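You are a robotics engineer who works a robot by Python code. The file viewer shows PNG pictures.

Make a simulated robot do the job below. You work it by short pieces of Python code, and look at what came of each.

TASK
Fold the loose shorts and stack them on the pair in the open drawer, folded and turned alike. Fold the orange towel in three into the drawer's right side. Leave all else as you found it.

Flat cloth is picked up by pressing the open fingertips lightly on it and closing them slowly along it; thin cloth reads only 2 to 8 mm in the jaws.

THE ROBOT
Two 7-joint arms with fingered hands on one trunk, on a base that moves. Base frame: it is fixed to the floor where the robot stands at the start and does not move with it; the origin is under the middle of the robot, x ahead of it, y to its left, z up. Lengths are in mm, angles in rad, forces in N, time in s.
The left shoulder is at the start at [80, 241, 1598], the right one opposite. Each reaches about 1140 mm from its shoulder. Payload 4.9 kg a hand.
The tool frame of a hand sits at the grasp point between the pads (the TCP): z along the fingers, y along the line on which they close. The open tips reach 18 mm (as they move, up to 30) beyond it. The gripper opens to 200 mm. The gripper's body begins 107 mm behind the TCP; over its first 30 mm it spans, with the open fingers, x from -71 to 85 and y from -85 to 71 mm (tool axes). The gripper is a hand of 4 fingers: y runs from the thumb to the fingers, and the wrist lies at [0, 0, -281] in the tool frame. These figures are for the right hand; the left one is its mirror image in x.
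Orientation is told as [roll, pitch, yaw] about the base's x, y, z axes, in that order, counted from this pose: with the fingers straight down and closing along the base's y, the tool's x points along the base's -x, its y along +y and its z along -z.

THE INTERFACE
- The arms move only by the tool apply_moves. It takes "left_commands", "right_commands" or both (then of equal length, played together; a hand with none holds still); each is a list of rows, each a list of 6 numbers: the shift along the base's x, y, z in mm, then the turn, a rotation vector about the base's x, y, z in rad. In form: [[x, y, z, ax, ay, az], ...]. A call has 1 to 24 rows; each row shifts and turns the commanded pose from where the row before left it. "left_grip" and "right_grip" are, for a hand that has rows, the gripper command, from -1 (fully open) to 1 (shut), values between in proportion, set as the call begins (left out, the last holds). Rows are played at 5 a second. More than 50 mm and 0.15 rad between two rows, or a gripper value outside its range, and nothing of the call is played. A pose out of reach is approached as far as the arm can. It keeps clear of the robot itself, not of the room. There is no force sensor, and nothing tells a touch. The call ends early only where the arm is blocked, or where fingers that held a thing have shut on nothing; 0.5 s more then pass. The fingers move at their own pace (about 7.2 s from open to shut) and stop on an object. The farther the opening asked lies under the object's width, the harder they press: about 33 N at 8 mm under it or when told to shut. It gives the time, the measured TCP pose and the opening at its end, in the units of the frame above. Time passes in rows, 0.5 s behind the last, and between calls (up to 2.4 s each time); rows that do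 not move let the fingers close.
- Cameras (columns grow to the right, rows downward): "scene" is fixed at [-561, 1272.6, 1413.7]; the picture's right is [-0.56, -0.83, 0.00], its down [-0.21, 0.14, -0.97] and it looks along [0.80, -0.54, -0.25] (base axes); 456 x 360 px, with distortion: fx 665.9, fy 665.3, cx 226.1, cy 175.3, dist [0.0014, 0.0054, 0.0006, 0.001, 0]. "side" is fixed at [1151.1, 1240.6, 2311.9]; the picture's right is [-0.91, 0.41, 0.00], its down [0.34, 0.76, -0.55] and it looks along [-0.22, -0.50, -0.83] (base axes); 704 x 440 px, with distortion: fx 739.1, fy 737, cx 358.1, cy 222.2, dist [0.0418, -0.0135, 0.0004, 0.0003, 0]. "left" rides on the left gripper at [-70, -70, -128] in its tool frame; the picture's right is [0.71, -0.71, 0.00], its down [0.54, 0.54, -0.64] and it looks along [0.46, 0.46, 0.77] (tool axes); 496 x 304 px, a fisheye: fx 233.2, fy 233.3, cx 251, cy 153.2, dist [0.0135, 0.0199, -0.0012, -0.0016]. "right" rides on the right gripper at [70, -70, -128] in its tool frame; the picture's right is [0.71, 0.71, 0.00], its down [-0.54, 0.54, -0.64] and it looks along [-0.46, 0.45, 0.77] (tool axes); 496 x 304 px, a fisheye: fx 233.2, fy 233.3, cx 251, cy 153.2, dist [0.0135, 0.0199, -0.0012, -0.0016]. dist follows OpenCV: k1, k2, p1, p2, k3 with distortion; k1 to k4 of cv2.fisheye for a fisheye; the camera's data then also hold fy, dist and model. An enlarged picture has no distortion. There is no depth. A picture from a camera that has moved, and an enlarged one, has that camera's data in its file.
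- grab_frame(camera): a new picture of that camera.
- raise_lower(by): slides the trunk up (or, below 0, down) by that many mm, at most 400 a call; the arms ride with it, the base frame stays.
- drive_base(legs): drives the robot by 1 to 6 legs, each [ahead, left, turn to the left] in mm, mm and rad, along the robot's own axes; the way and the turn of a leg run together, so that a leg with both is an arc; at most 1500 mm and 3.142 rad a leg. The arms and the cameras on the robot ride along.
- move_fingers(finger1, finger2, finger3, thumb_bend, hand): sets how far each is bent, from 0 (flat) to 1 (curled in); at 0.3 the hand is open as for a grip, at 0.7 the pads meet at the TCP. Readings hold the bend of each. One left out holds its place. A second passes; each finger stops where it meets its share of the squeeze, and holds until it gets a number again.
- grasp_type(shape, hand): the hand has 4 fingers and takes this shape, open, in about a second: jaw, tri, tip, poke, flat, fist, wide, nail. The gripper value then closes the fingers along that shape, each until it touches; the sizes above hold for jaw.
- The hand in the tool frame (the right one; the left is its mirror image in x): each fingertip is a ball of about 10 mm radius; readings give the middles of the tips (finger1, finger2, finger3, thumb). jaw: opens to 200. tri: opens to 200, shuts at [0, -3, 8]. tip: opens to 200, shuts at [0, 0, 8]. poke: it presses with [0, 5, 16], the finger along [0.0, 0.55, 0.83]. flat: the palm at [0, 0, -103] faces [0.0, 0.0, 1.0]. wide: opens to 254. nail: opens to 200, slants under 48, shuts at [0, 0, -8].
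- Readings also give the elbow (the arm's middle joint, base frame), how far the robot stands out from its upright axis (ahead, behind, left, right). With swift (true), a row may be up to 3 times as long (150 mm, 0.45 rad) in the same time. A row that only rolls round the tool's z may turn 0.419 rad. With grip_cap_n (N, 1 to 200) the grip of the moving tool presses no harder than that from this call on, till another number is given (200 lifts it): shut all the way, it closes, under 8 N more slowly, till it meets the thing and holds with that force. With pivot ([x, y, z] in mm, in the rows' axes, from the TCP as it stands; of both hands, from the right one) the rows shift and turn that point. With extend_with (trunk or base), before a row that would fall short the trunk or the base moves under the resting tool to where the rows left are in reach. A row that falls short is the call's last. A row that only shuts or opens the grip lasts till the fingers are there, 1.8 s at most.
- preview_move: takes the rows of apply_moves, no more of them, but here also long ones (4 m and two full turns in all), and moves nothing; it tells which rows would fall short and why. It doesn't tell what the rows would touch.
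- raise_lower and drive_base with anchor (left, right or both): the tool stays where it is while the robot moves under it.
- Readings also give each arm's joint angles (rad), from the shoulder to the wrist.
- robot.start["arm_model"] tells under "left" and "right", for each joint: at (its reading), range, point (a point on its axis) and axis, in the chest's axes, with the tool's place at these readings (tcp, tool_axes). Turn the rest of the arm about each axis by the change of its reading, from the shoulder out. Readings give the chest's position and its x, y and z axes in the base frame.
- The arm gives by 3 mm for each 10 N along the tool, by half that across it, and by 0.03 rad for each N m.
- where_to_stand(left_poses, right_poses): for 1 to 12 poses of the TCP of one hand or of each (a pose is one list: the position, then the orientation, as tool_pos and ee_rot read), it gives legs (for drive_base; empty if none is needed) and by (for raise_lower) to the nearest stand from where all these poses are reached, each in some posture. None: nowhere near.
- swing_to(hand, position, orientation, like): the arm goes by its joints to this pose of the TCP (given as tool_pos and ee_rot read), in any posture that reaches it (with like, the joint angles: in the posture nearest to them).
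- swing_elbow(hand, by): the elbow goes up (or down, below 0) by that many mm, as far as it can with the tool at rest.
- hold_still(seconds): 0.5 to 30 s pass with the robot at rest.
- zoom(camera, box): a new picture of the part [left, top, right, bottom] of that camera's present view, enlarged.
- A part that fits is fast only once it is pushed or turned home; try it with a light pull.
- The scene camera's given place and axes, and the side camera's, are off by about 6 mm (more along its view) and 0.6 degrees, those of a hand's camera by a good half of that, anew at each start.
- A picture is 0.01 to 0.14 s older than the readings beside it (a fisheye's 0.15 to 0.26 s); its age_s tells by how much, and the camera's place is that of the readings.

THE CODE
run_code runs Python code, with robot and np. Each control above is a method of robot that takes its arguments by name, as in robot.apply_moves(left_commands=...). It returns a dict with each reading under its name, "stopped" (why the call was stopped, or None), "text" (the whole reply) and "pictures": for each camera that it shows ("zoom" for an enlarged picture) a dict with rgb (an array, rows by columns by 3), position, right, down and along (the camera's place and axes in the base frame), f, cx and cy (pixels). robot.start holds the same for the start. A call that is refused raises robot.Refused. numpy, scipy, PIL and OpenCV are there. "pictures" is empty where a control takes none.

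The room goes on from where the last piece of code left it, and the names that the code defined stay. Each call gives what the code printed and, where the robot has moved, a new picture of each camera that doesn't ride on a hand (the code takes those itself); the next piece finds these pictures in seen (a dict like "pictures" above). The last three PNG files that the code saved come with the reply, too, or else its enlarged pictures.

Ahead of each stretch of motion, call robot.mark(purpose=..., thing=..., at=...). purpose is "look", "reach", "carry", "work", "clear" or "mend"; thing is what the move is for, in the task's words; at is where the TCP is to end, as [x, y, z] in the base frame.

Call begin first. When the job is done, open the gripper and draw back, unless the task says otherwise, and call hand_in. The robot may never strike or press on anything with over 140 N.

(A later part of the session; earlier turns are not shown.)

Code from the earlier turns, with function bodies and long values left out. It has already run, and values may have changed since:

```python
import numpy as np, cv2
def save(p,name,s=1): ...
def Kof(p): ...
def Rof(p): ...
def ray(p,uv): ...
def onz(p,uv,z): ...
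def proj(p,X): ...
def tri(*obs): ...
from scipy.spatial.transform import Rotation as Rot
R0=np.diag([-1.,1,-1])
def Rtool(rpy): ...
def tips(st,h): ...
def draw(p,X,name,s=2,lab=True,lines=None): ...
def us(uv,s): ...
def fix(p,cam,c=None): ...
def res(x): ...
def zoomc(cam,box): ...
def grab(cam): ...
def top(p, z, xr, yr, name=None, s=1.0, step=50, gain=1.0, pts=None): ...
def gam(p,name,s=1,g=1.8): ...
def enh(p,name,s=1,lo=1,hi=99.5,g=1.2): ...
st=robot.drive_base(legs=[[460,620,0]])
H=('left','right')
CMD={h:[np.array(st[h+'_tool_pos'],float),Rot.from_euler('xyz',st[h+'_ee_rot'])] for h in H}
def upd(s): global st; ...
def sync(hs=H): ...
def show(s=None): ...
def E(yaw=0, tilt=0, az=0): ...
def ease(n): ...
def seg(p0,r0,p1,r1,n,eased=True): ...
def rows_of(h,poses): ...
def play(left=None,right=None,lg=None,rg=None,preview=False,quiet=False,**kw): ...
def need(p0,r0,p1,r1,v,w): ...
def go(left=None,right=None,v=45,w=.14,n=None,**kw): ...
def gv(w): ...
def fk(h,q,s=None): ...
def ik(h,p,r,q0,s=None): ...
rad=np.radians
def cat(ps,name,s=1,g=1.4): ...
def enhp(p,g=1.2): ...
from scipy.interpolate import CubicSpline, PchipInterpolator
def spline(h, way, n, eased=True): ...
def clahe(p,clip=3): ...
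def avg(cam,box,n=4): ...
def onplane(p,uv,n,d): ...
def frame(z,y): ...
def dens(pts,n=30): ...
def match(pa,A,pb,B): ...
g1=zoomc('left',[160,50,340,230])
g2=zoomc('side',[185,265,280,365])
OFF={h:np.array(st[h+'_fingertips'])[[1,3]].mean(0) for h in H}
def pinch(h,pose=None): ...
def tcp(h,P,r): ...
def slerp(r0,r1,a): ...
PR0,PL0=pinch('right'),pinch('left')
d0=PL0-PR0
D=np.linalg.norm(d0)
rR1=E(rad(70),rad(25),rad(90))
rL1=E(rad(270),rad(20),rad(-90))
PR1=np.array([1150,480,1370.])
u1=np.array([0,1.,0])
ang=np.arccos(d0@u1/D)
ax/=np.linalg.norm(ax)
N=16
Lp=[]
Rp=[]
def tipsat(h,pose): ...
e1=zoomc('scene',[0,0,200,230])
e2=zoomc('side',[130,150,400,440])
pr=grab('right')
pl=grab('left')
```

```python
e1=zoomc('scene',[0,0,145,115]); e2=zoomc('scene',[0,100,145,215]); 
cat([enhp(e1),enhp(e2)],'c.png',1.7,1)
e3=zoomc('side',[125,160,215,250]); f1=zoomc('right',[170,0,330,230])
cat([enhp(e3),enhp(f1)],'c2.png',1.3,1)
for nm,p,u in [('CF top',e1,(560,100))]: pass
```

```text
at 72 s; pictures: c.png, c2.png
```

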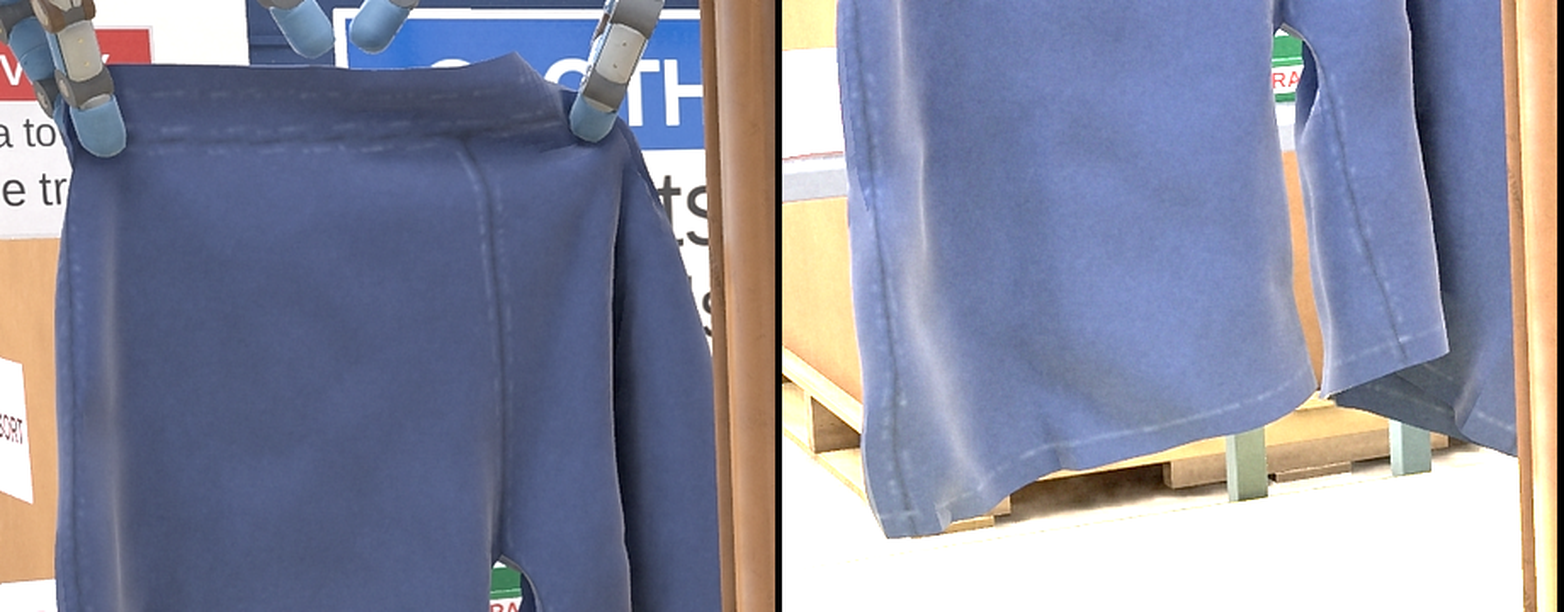

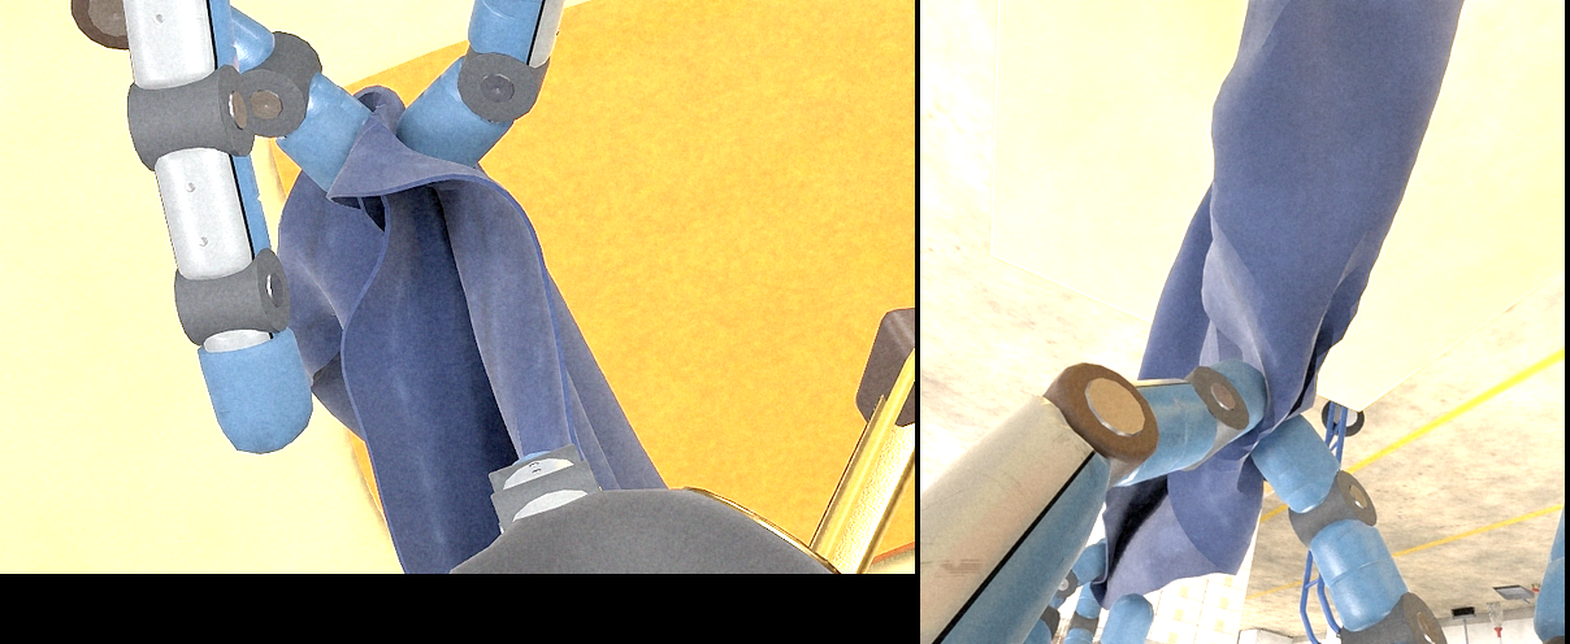

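```python
PR0,PL0=pinch('right'),pinch('left'); d0=PR0-PL0; D=np.linalg.norm(d0)
rL1=E(rad(250),rad(5),rad(-110)); rR1=E(rad(70),rad(76),rad(70))
PL1=np.array([1060,730,1480.]); u1=np.array([-0.15,-0.42,-0.89]); u1/=np.linalg.norm(u1)
ax=np.cross(d0/D,u1); ang=np.arccos(d0@u1/D); ax/=np.linalg.norm(ax)
N=12; Lp=[];Rp=[]
for a in ease(N):
    PL=PL0+(PL1-PL0)*a; PR=PL+Rot.from_rotvec(ax*ang*a).apply(d0)*(1-0.04*min(1,3*a))
    Rp.append(tcp('right',PR,slerp(CMD['right'][1],rR1,a))); Lp.append(tcp('left',PL,slerp(CMD['left'][1],rL1,a)))
print(np.abs(rows_of('left',Lp)).max(0).round(2),np.abs(rows_of('right',Rp)).max(0).round(2))
print([round(np.linalg.norm(tipsat('left',l)[:,None]-tipsat('right',r)[None],axis=2).min()) for l,r in zip(Lp,Rp)])
idx=range(N)
print(robot.preview_move(left_commands=rows_of('left',Lp),right_commands=rows_of('right',Rp))['text'])
```

```text
[ 8.15  0.6  10.05  0.02  0.    0.03] [1.264e+01 2.095e+01 1.527e+01 7.000e-02 4.000e-02 1.000e-02]
[73, 73, 75, 77, 82, 88, 94, 101, 108, 116, 123, 127]
every row is in reach
left fingertips at the last pose, as now bent (base frame): [[1017.0, 624.0, 1495.0], [1069.0, 726.0, 1480.0], [1095.0, 839.0, 1474.0], [1052.0, 732.0, 1481.0]]
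right fingertips at the last pose, as now bent (base frame): [[1020.0, 598.0, 1151.0], [1011.0, 629.0, 1264.0], [1039.0, 650.0, 1375.0], [1031.0, 624.0, 1263.0]]
at 75 s; pictures: scene, side
```

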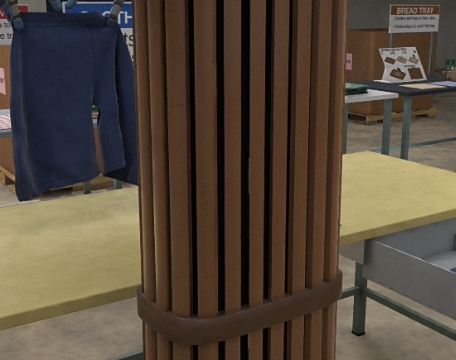

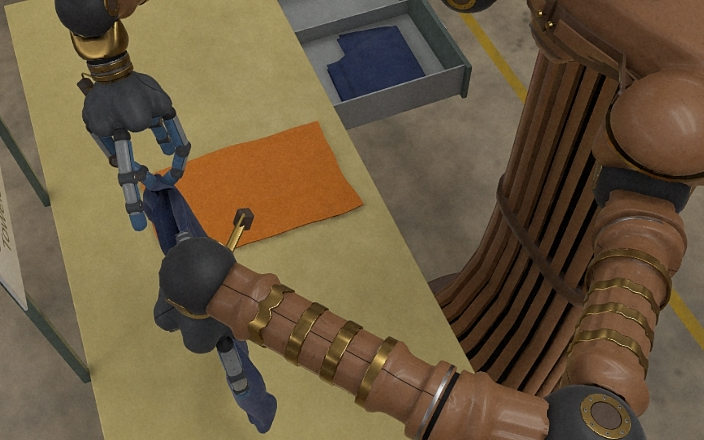

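```python
robot.mark(purpose='mend',thing='loose shorts, right waist corner doubled in the pinch',at=[990,530,1150])
play(left=Lp,right=Rp,quiet=True)
zR=rR1.as_matrix()@R0@[0,0,1]; p,r=CMD['right']
play(right=[(p,r)]*4+spline('right',[(p-70*zR,r),(p-125*zR+[0,0,-120],r)],8),rg=gv(70))
e1=zoomc('scene',[0,0,200,260]); e2=zoomc('side',[170,220,400,440])
cat([enhp(e1),enhp(e2)],'c.png',1.35,1)
pr=grab('right'); gam(pr,'r.png',2,1.5)
```

```text
t 81.5 stopped None base [456.8, 614.4, 0.001] trunk [-515.0, 325.0]
  left [1056.5, 731.2, 1489.9] [0.0, -0.086, -1.922] w 0.0 cmd [1055.5  732.2 1490.6] elb [864.0, 1107.0, 1674.0] q [0.761, 1.948, -1.251, 1.813, 2.079, -1.702, 0.819]
  right [986.0, 504.3, 1174.5] [0.018, -1.328, 1.204] w 70.2 cmd [ 987.5  505.2 1173.6] elb [514.0, 110.0, 1132.0] q [1.815, 0.648, -1.901, 2.244, 1.646, -0.988, -2.513]
at 82 s; pictures: scene, side, c.png, r.png
```

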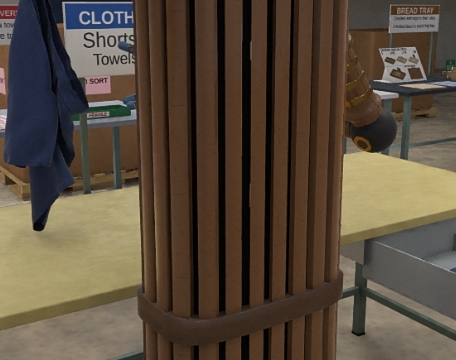

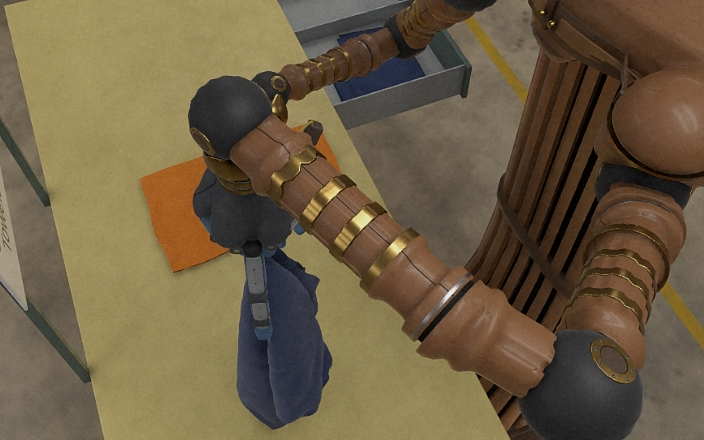

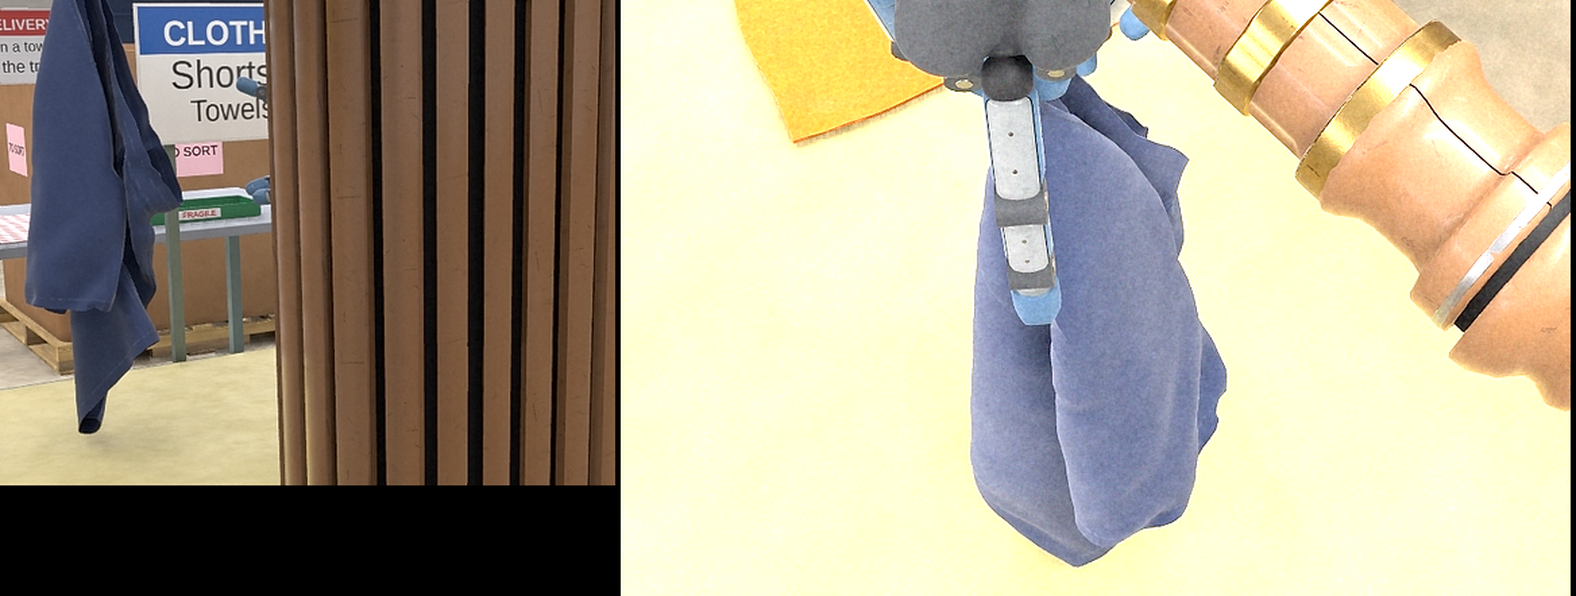

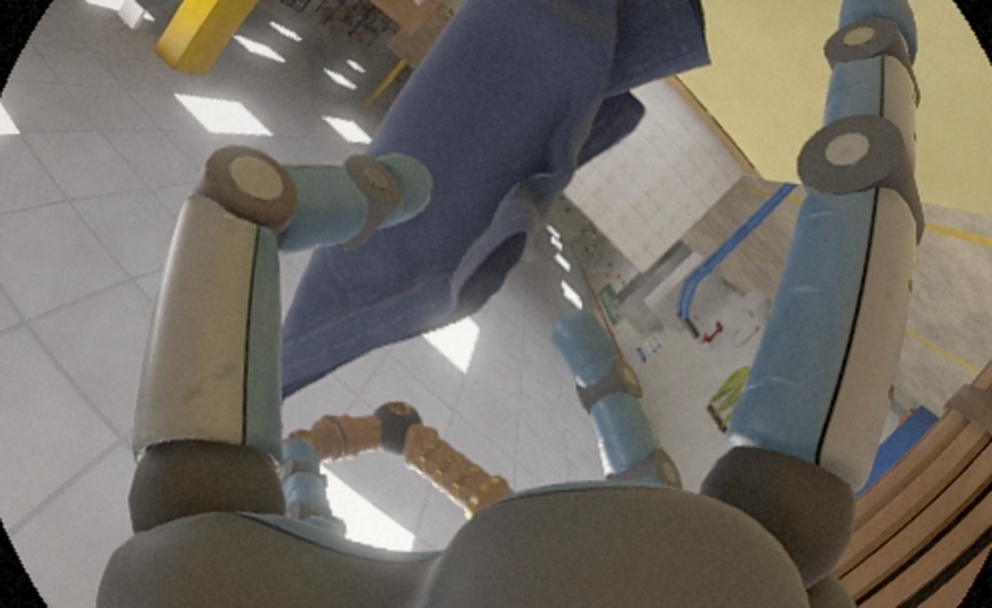

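```python
g1=zoomc('right',[190,30,330,185]); g3=zoomc('scene',[35,45,105,135]); g2=zoomc('side',[265,235,335,320])
enh(g1,'z1.png',2,hi=97)
cat([enhp(g3),enhp(g2)],'c.png',1.35,1)
```

```text
at 85 s; pictures: z1.png, c.png
```

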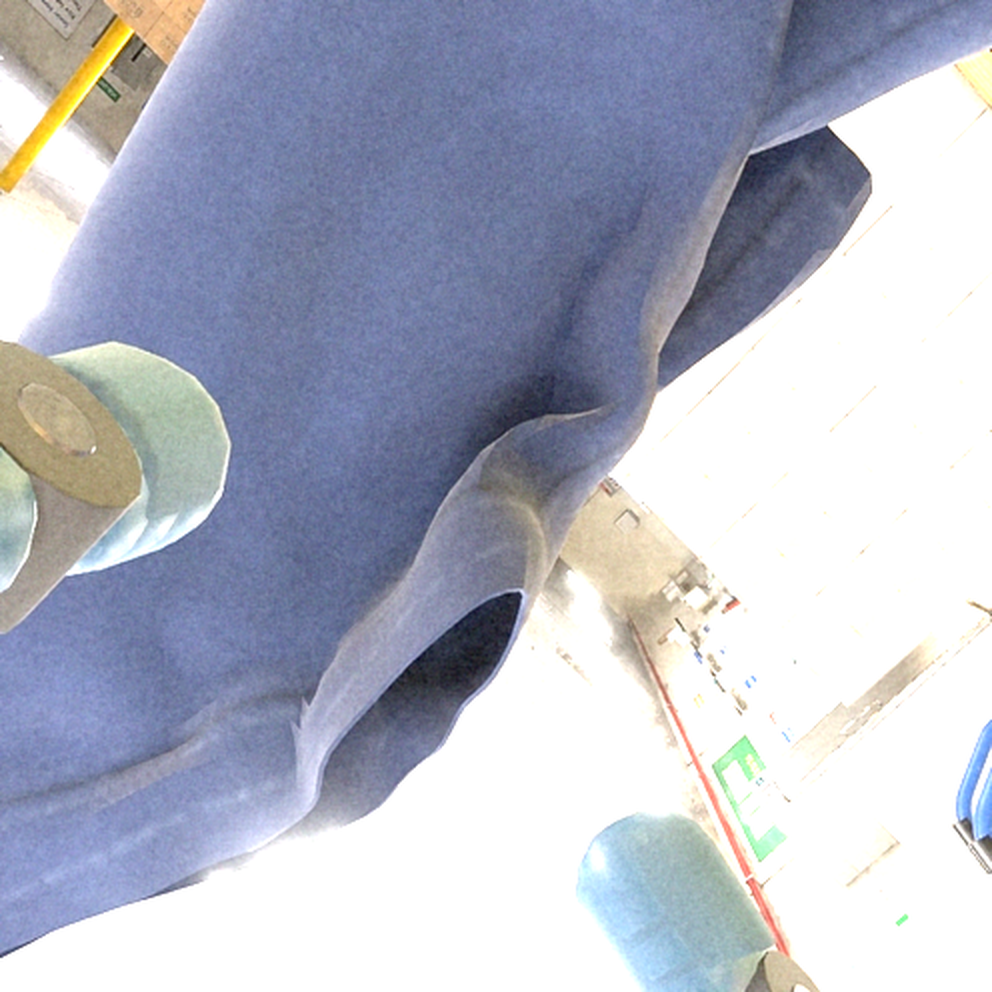

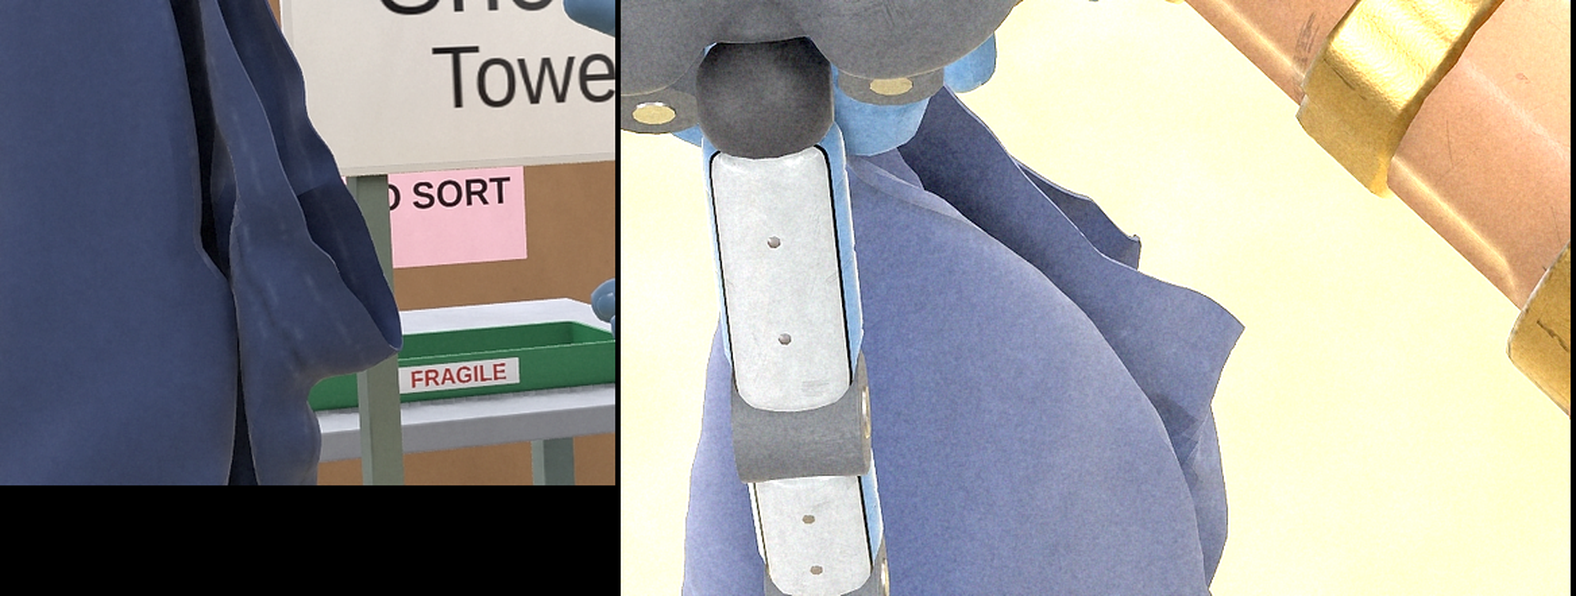

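```python
o=lambda u:us((u[0]-621,u[1]),1.35)
print('corner',tri((g3,us((402,345),1.35)),(g2,o((1244,327))),(g1,us((521,593),2))), tri((g3,us((402,345),1.35)),(g2,o((1244,327)))))
print('band end',tri((g3,us((318,380),1.35)),(g2,o((1210,402)))))
print('front edge',tri((g3,us((308,237),1.35)),(g2,o((1105,260)))))
print('back kink',tri((g3,us((335,165),1.35)),(g2,o((1138,237)))),tri((g3,us((335,165),1.35)),(g1,us((320,785),2))))
A=us([(350,195),(375,250),(395,305)],1.35); B=us([(320,785),(350,720),(400,672),(460,620),(505,592),(521,593)],2)
for x in match(g3,A,g1,B): print('back',x)
A=us([(308,237),(345,280),(380,325)],1.35); B=us([(330,828),(380,805),(410,770),(440,745),(460,710),(500,665),(522,620)],2)
for x in match(g3,A,g1,B): print('front',x)
print(pinch('left'))
```

```text
corner (array([ 964.3,  640.4, 1167.8]), [5.5, 15.6, 17.3]) (array([ 948.7,  642.5, 1168.9]), [1.7, 1.7])
band end (array([ 966.6,  665.4, 1158.4]), [9.4, 9.4])
front edge (array([ 986.4,  655.6, 1222. ]), [12.9, 12.9])
back kink (array([ 977.4,  655.3, 1249. ]), [1.4, 1.4]) (array([ 983. ,  656.2, 1242.2]), [5.9, 5.9])
back (array([ 983.7,  647.8, 1233.6]), [0.3, 0.3])
back (array([ 989.6,  634.7, 1207.5]), [0.1, 0.1])
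back (array([ 988.2,  626.9, 1181.8]), [0.1, 0.1])
front (array([ 967.7,  674.9, 1218.4]), [0.0, 0.0])
front (array([ 971.6,  657. , 1197.5]), [0.0, 0.0])
front (array([ 976.2,  639.6, 1175.2]), [0.0, 0.0])
[1060.  730. 1480.]
at 85 s; pictures: none, as the robot has not moved
```

```python
g1=zoomc('right',[215,60,315,175]); g3=zoomc('scene',[45,55,105,125]); g2=zoomc('side',[275,240,335,310])
def marks(p,X,s=1):
    q=dict(p); im=np.ascontiguousarray(p['rgb']).copy()
    for i,u in enumerate(proj(p,X)):
        c=tuple(int(round(v)) for v in np.clip(u,-5000,5000)); cv2.drawMarker(im,c,(255,0,0),cv2.MARKER_CROSS,7,1); cv2.putText(im,str(i),(c[0]+4,c[1]-4),0,0.35,(255,255,0),1)
    q['rgb']=im; return q
X=[[948.7,642.5,1169],[965,637,1168],[982,632,1167],[977,655,1249]]
cat([marks(enhp(g3),X),marks(enhp(g1),X)],'c.png',1.6,1); save(marks(enhp(g2),X),'z1.png',1.4)
```

```text
at 87 s; pictures: c.png, z1.png
```

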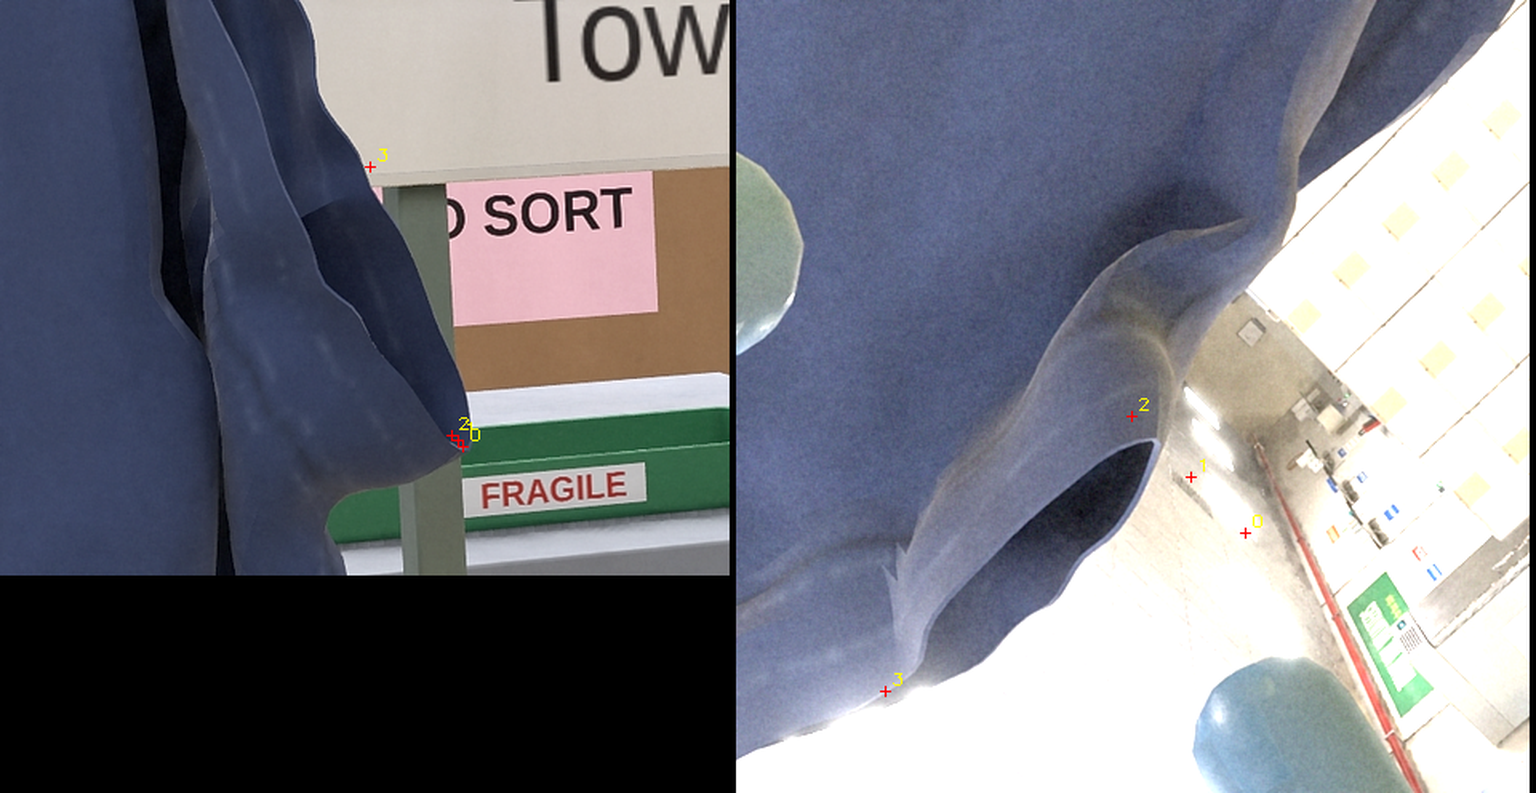

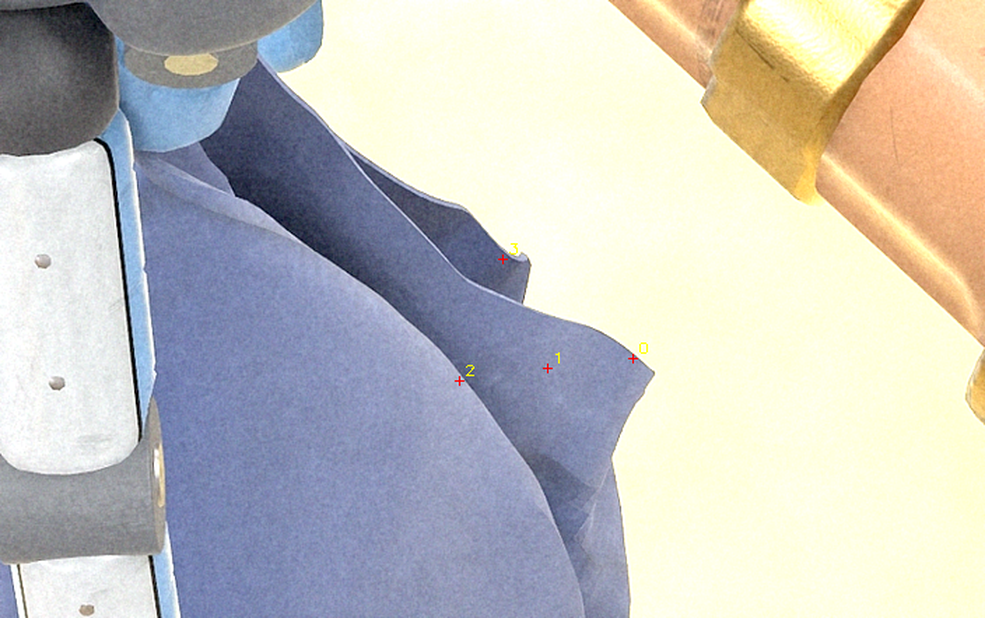

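```python
o2=lambda u:us((u[0]-736,u[1]),1.6)
print(tri((g3,us((465,447),1.6)),(g1,o2((1158,442)))), tri((g3,us((345,495),1.6)),(g1,o2((1165,345)))))
G=np.array([981,651,1175.])
robot.mark(purpose='reach',thing='loose shorts, right waist corner',at=G.tolist())
rR=E(rad(73),rad(78),rad(73)); zR=rR.as_matrix()@R0@[0,0,1]
play(right=spline('right',[(G-60*zR,rR),(G,rR)],7),rg=gv(60))
g1=zoomc('right',[160,50,340,230]); g3=zoomc('scene',[45,45,125,135])
cat([enhp(g1),enhp(g3)],'c.png',1.5,1)
```

```text
(array([ 974.9,  630.8, 1165.6]), [1.2, 1.2]) (array([ 984.3,  665.6, 1153.5]), [1.8, 1.8])
t 89.1 stopped None base [456.8, 614.4, 0.001] trunk [-515.0, 325.0]
  left [1056.5, 731.9, 1489.9] [0.0, -0.087, -1.922] w 0.0 cmd [1055.5  732.2 1490.6] elb [864.0, 1108.0, 1675.0] q [0.763, 1.948, -1.251, 1.817, 2.079, -1.7, 0.82]
  right [979.7, 650.8, 1175.9] [0.028, -1.363, 1.246] w 60.4 cmd [ 981.  651. 1175.] elb [605.0, 106.0, 1141.0] q [1.464, 0.682, -1.969, 2.26, 1.388, -0.675, -2.276]
at 89 s; pictures: scene, side, c.png
```

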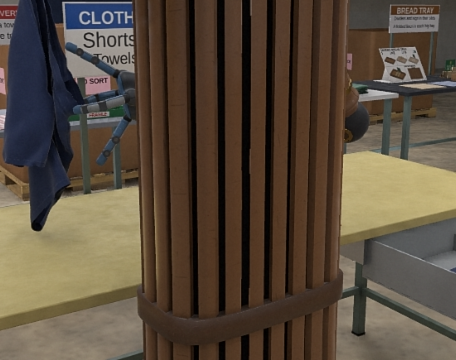

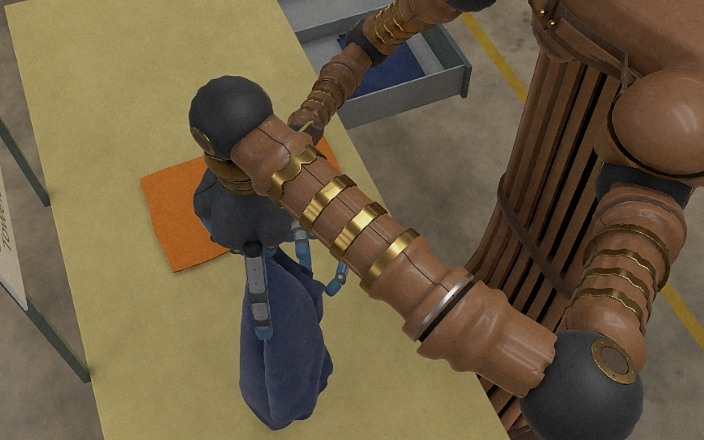

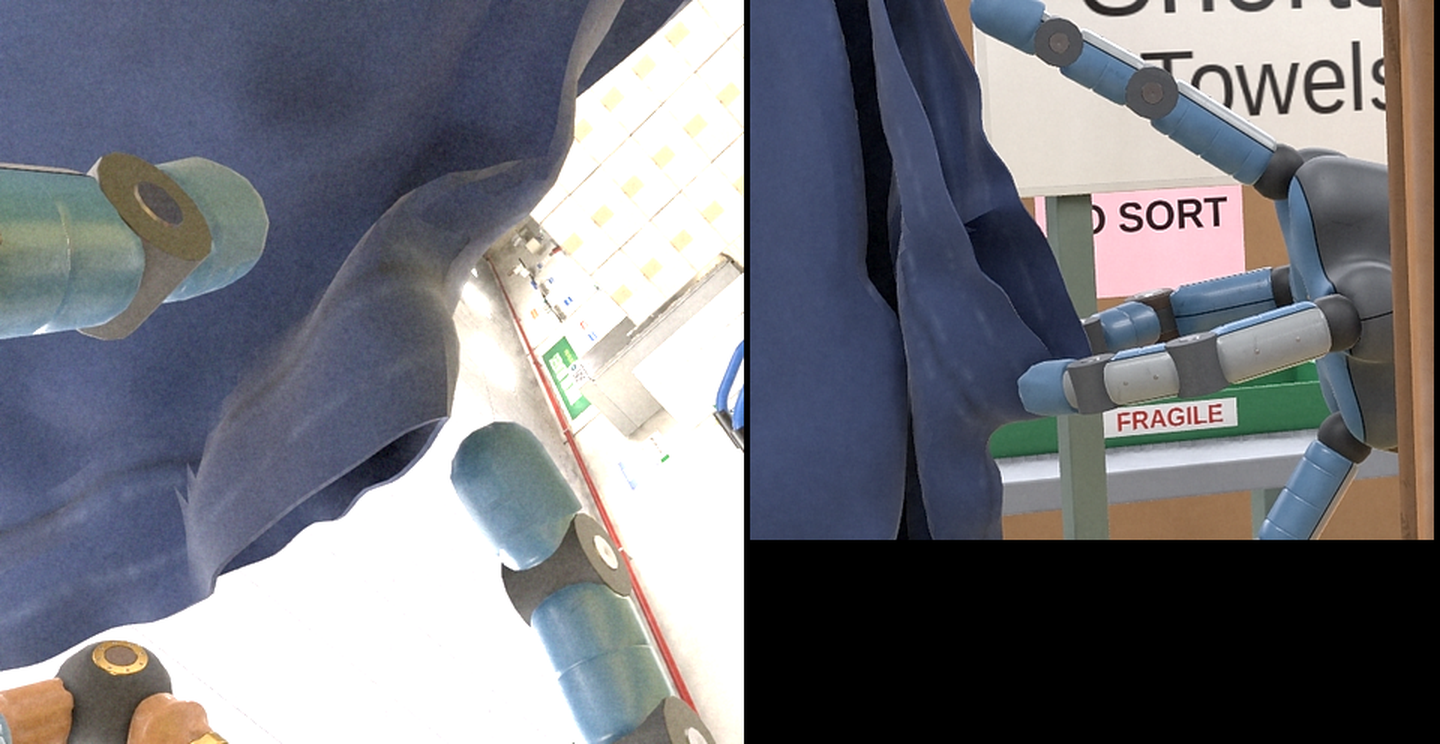

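```python
p,r=CMD['right']
play(right=[(p+[0,0,1.0*i],r) for i in range(1,4)],rg=1)
OFF={h:np.array(st[h+'_fingertips'])[[1,3]].mean(0) for h in H}; print(OFF,st['right_fingertips'])
g1=zoomc('right',[160,50,340,230]); g3=zoomc('scene',[45,45,125,135])
cat([enhp(g1),enhp(g3)],'c.png',1.2,1)
PR0,PL0=pinch('right'),pinch('left'); d0=PR0-PL0; D=np.linalg.norm(d0); print(D)
rR1=E(rad(90),rad(18),rad(90)); rL1=E(rad(270),rad(18),rad(-90))
PL1=np.array([1230,775,1370.]); u1=np.array([0,-1.,0])
ax=np.cross(d0/D,u1); ang=np.arccos(d0@u1/D); ax/=np.linalg.norm(ax)
N=16; Lp=[];Rp=[]
for a in ease(N):
    PL=PL0+(PL1-PL0)*a; PR=PL+Rot.from_rotvec(ax*ang*a).apply(d0)*(1+a*(330/D-1))
    Rp.append(tcp('right',PR,slerp(CMD['right'][1],rR1,a))); Lp.append(tcp('left',PL,slerp(CMD['left'][1],rL1,a)))
print(np.abs(rows_of('left',Lp)).max(0).round(2),np.abs(rows_of('right',Rp)).max(0).round(2))
print(robot.preview_move(left_commands=rows_of('left',Lp),right_commands=rows_of('right',Rp))['text'])
```

```text
t 95.2 stopped None base [456.8, 614.4, 0.001] trunk [-515.0, 325.0]
  left [1056.6, 731.7, 1489.8] [0.0, -0.087, -1.922] w 0.0 cmd [1055.5  732.2 1490.6] elb [864.0, 1108.0, 1674.0] q [0.763, 1.948, -1.253, 1.817, 2.079, -1.702, 0.819]
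  right [980.1, 650.8, 1178.8] [0.028, -1.363, 1.246] w 0.0 cmd [ 981.  651. 1178.] elb [606.0, 107.0, 1141.0] q [1.461, 0.682, -1.962, 2.265, 1.381, -0.679, -2.264]
{'left': array([ 0.4 ,  5.  , 10.65]), 'right': array([ 0.3 ,  5.5 , 10.35])} [[126.0, 0.0, 0.8], [0.7, 14.8, 10.6], [-124.3, 0.0, 2.3], [-0.1, -3.8, 10.1]]
322.32338831901717
[1.131e+01 3.050e+00 7.360e+00 1.000e-02 0.000e+00 2.000e-02] [1.916e+01 2.480e+01 2.153e+01 7.000e-02 1.000e-02 2.000e-02]
every row is in reach
left fingertips at the last pose, as now bent (base frame): [[1226.0, 666.0, 1409.0], [1240.0, 774.0, 1369.0], [1226.0, 885.0, 1338.0], [1222.0, 774.0, 1370.0]]
right fingertips at the last pose, as now bent (base frame): [[1234.0, 332.0, 1338.0], [1219.0, 445.0, 1370.0], [1234.0, 556.0, 1412.0], [1238.0, 445.0, 1371.0]]
at 96 s; pictures: scene, side, c.png
```

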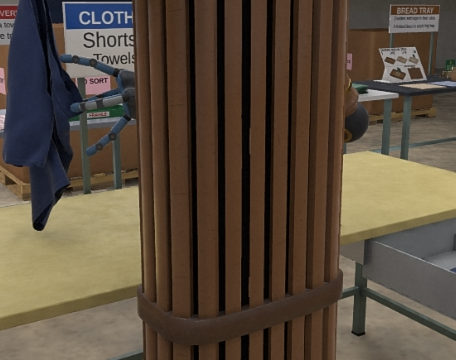

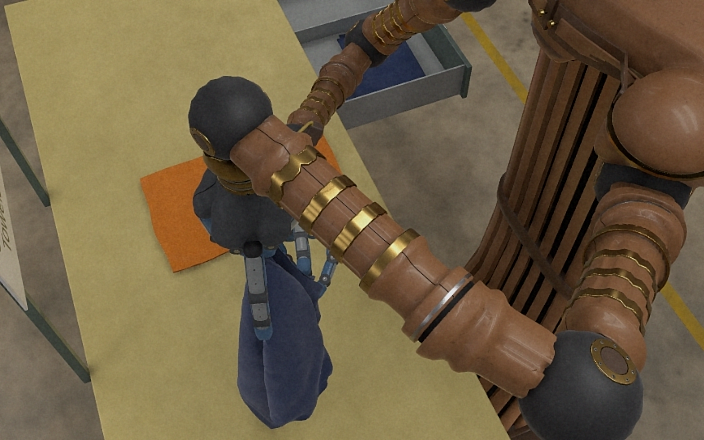

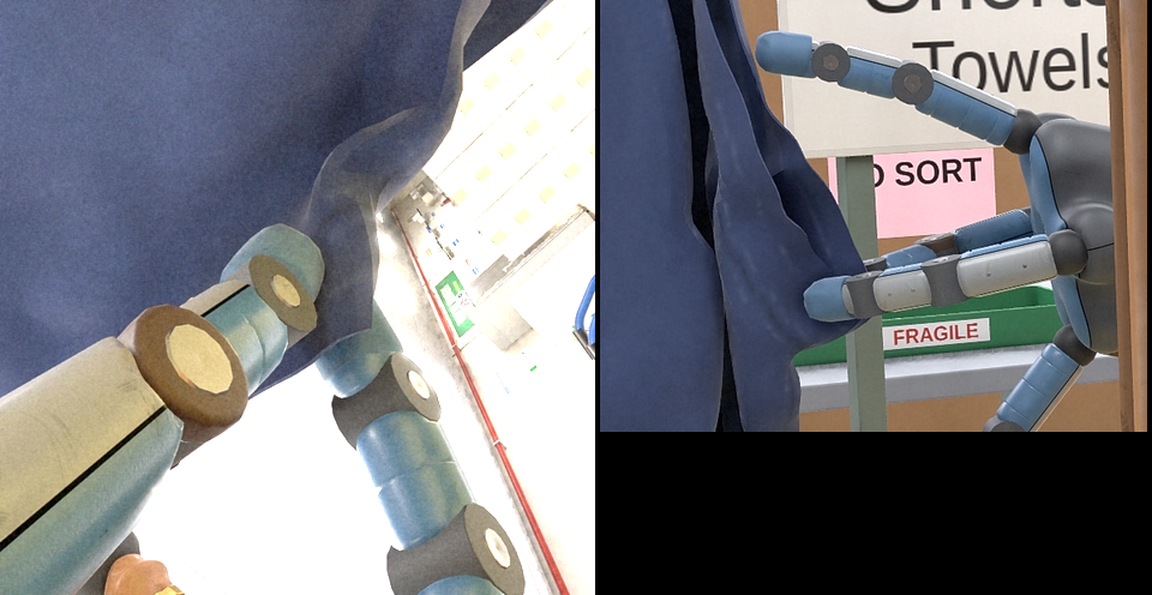

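```python
robot.mark(purpose='work',thing='loose shorts: spread by the waistband',at=[1230,775,1370])
play(left=Lp,right=Rp)
e1=zoomc('scene',[0,0,160,215]); e2=zoomc('side',[60,130,330,440])
cat([enhp(e1),enhp(e2)],'c.png',1.35,1)
```

```text
t 100.0 stopped None base [456.8, 614.4, 0.001] trunk [-515.0, 325.0]
  left [1227.1, 777.5, 1378.9] [0.002, -0.318, -1.571] w 0.0 cmd [1225.   777.9 1380.3] elb [895.1, 1115.0, 1573.0] q [0.728, 1.728, -1.412, 1.464, 1.936, -1.518, 0.775]
  right [1234.7, 442.4, 1380.1] [0.002, -0.316, 1.569] w 0.0 cmd [1235.5  442.1 1379.9] elb [904.0, 114.0, 1549.0] q [0.703, 1.665, -1.335, 1.431, 1.861, -1.593, -2.365]
at 100 s; pictures: scene, side, c.png
```

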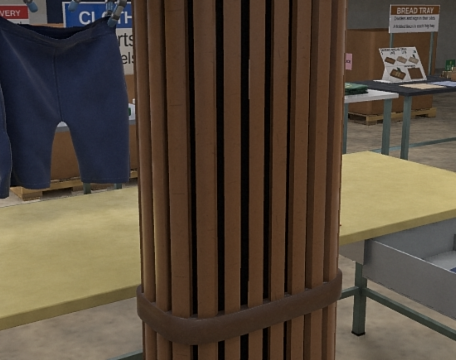

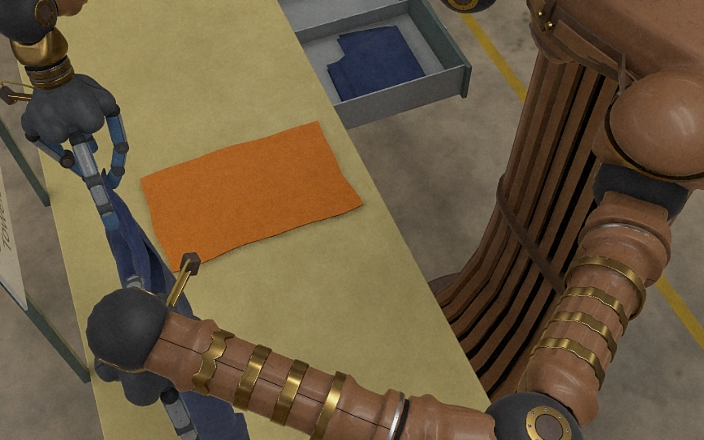

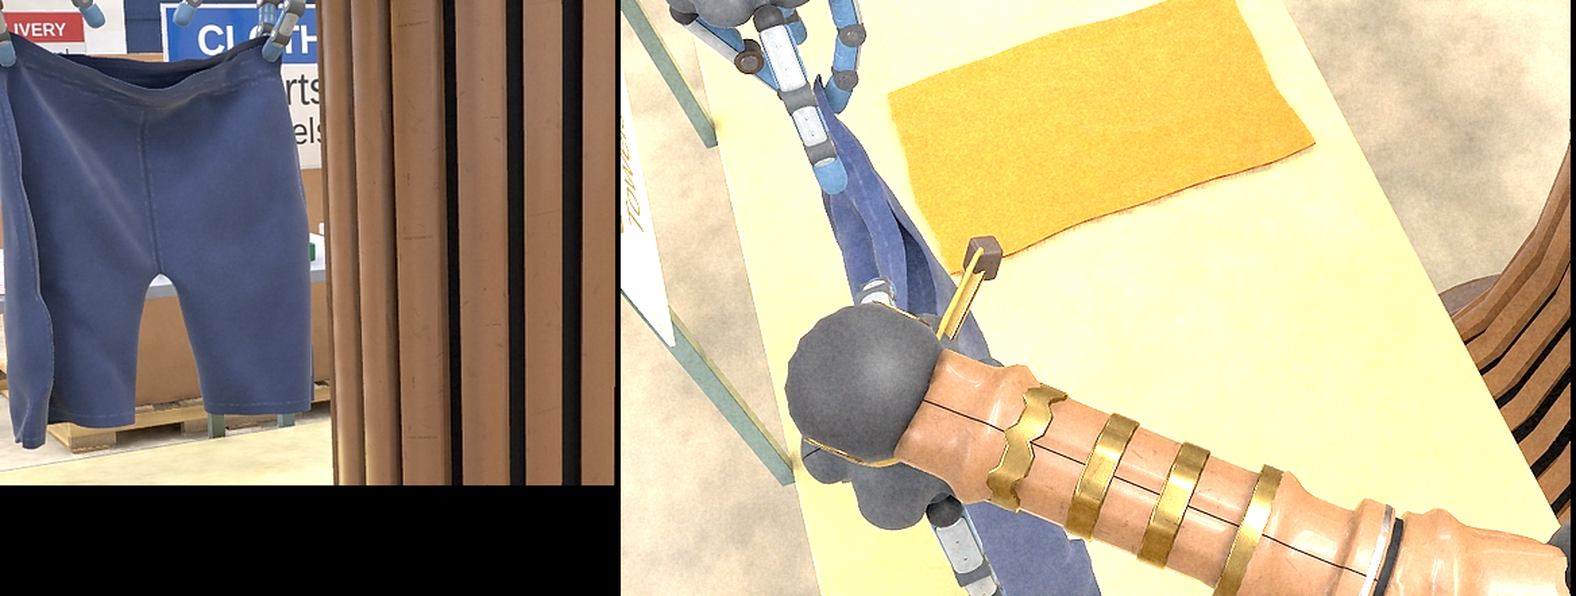

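```python
pr=grab('right'); pl=grab('left'); cat([pl,pr],'c.png',1.55,1.7)
sc=grab('scene')
for nm,u in dict(lefthem_outer=(8,197),lefthem_in=(48,188),righthem_in=(77,183),righthem_out=(129,183),crotch=(62,121),CF=(55,55)).items(): print(nm,onplane(sc,u,[1,0,0],1230))
```

```text
lefthem_outer [[1230.   768.4  900.6]]
lefthem_in [[1230.   654.5  908.7]]
righthem_in [[1230.   567.4  910.3]]
righthem_out [[1230.   400.8  885.4]]
crotch [[1230.   601.6 1096.4]]
CF [[1230.   610.5 1280.3]]
at 103 s; pictures: c.png
```

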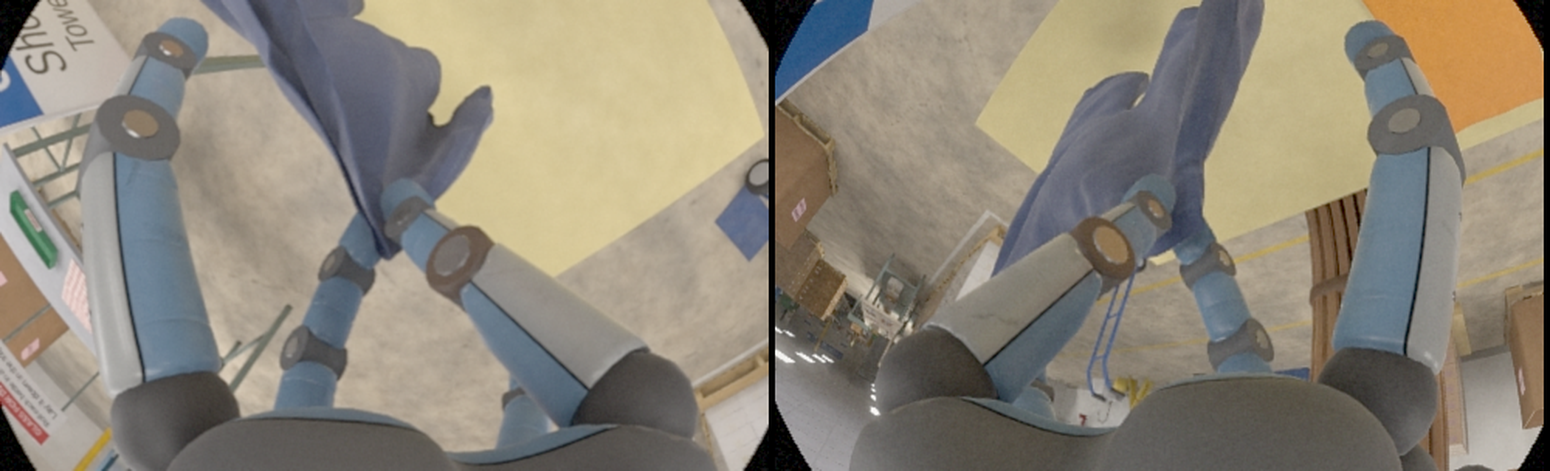

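```python
rR1=E(rad(90),rad(8),rad(90)); rL1=E(rad(255),rad(6),rad(-105))
go(left=tcp('left',[1230,787,1360],rL1),right=tcp('right',[1230,433,1360],rR1),n=5)
e1=zoomc('scene',[0,0,160,215]); pl=grab('left')
cat([enhp(e1),pl],'c.png',1.6,1.1)
```

```text
t 106.9 stopped None base [456.8, 614.4, 0.001] trunk [-515.0, 325.0]
  left [1226.6, 786.6, 1369.9] [0.002, -0.11, -1.833] w 0.0 cmd [1225.4  789.  1370.6] elb [912.0, 1084.0, 1593.0] q [0.649, 1.775, -1.466, 1.433, 1.848, -1.637, 0.555]
  right [1234.6, 432.6, 1370.4] [0.0, -0.145, 1.571] w 0.0 cmd [1235.5  431.9 1370.3] elb [912.0, 132.0, 1572.0] q [0.661, 1.721, -1.403, 1.433, 1.796, -1.646, -2.335]
at 107 s; pictures: scene, side, c.png
```

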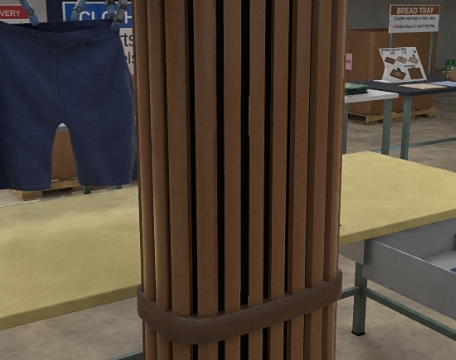

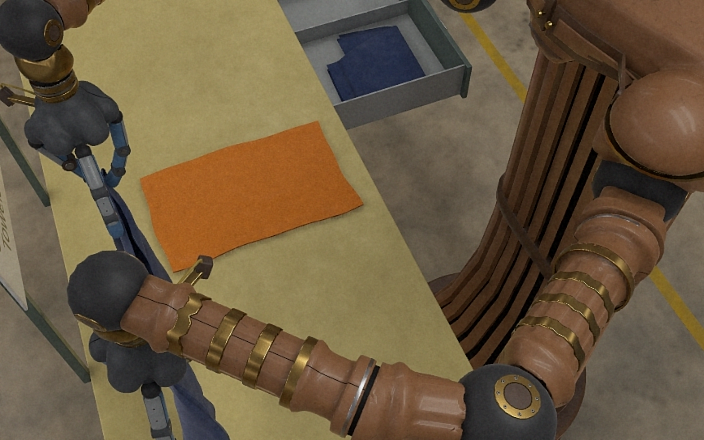

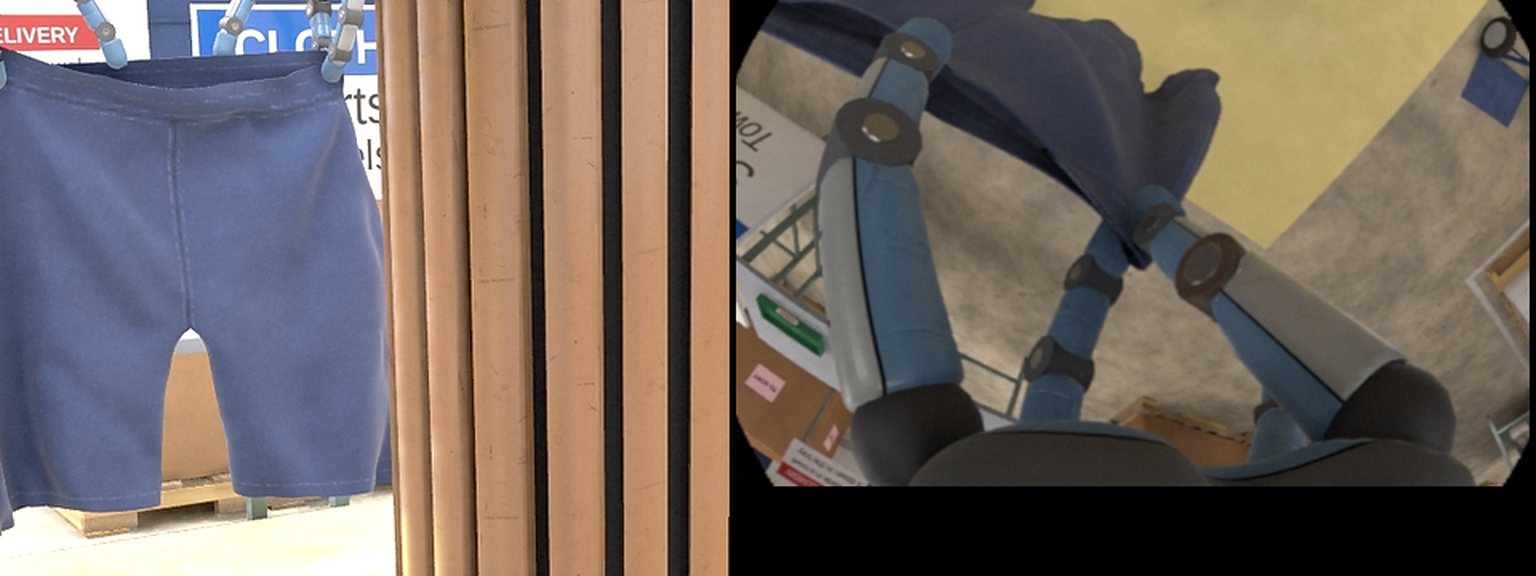

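```python
def pitch(r,a): return Rot.from_rotvec([0,-a,0])*r   # fingers lean toward +x
rRe=pitch(E(rad(90),rad(4),rad(90)),rad(20)); rLe=pitch(E(rad(262),rad(4),rad(-98)),rad(20))
A1=seg(np.array([1230,0,1360.]),Rot.identity(),[1300,0,1315],Rot.identity(),4)
way=np.array([[1300,1315],[1200,1255],[1080,1150],[950,1010],[840,890],[770,850.]])
d=np.r_[0,np.cumsum(np.linalg.norm(np.diff(way,axis=0),axis=1))]; f=PchipInterpolator(d,way); N=20
Lp=[tcp('left',[p[0],787,p[2]],rL1) for p,_ in A1]; Rp=[tcp('right',[p[0],433,p[2]],rR1) for p,_ in A1]
for a in ease(N):
    x,z=f(min(a,1)*d[-1]); Lp.append(tcp('left',[x,787,z],slerp(rL1,rLe,a))); Rp.append(tcp('right',[x,433,z],slerp(rR1,rRe,a)))
print(np.abs(rows_of('left',Lp)).max(0).round(2))
print(robot.preview_move(left_commands=rows_of('left',Lp),right_commands=rows_of('right',Rp))['text'])
```

```text
[3.310e+01 6.000e-02 2.958e+01 0.000e+00 2.000e-02 1.000e-02]
left hand would fall short: row 22, 23, 24 (row 22: joint 3 at its end (1 is at the shoulder); short by 3.0 mm and 0.0 rad; another posture of the arm reaches the last pose; with extend_with the robot looks for a place from which the rows are in reach)
right hand would fall short: row 23, 24 (row 23: joint 3 at its end (1 is at the shoulder); short by 36.0 mm and 0.017 rad; another posture of the arm reaches the last pose; with extend_with the robot looks for a place from which the rows are in reach)
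left fingertips at the last pose, as now bent (base frame): [[747.0, 673.0, 854.0], [779.0, 784.0, 852.0], [782.0, 901.0, 850.0], [762.0, 787.0, 847.0]]
right fingertips at the last pose, as now bent (base frame): [[775.0, 317.0, 849.0], [761.0, 432.0, 847.0], [770.0, 546.0, 864.0], [778.0, 432.0, 854.0]]
at 110 s; pictures: scene, side
```

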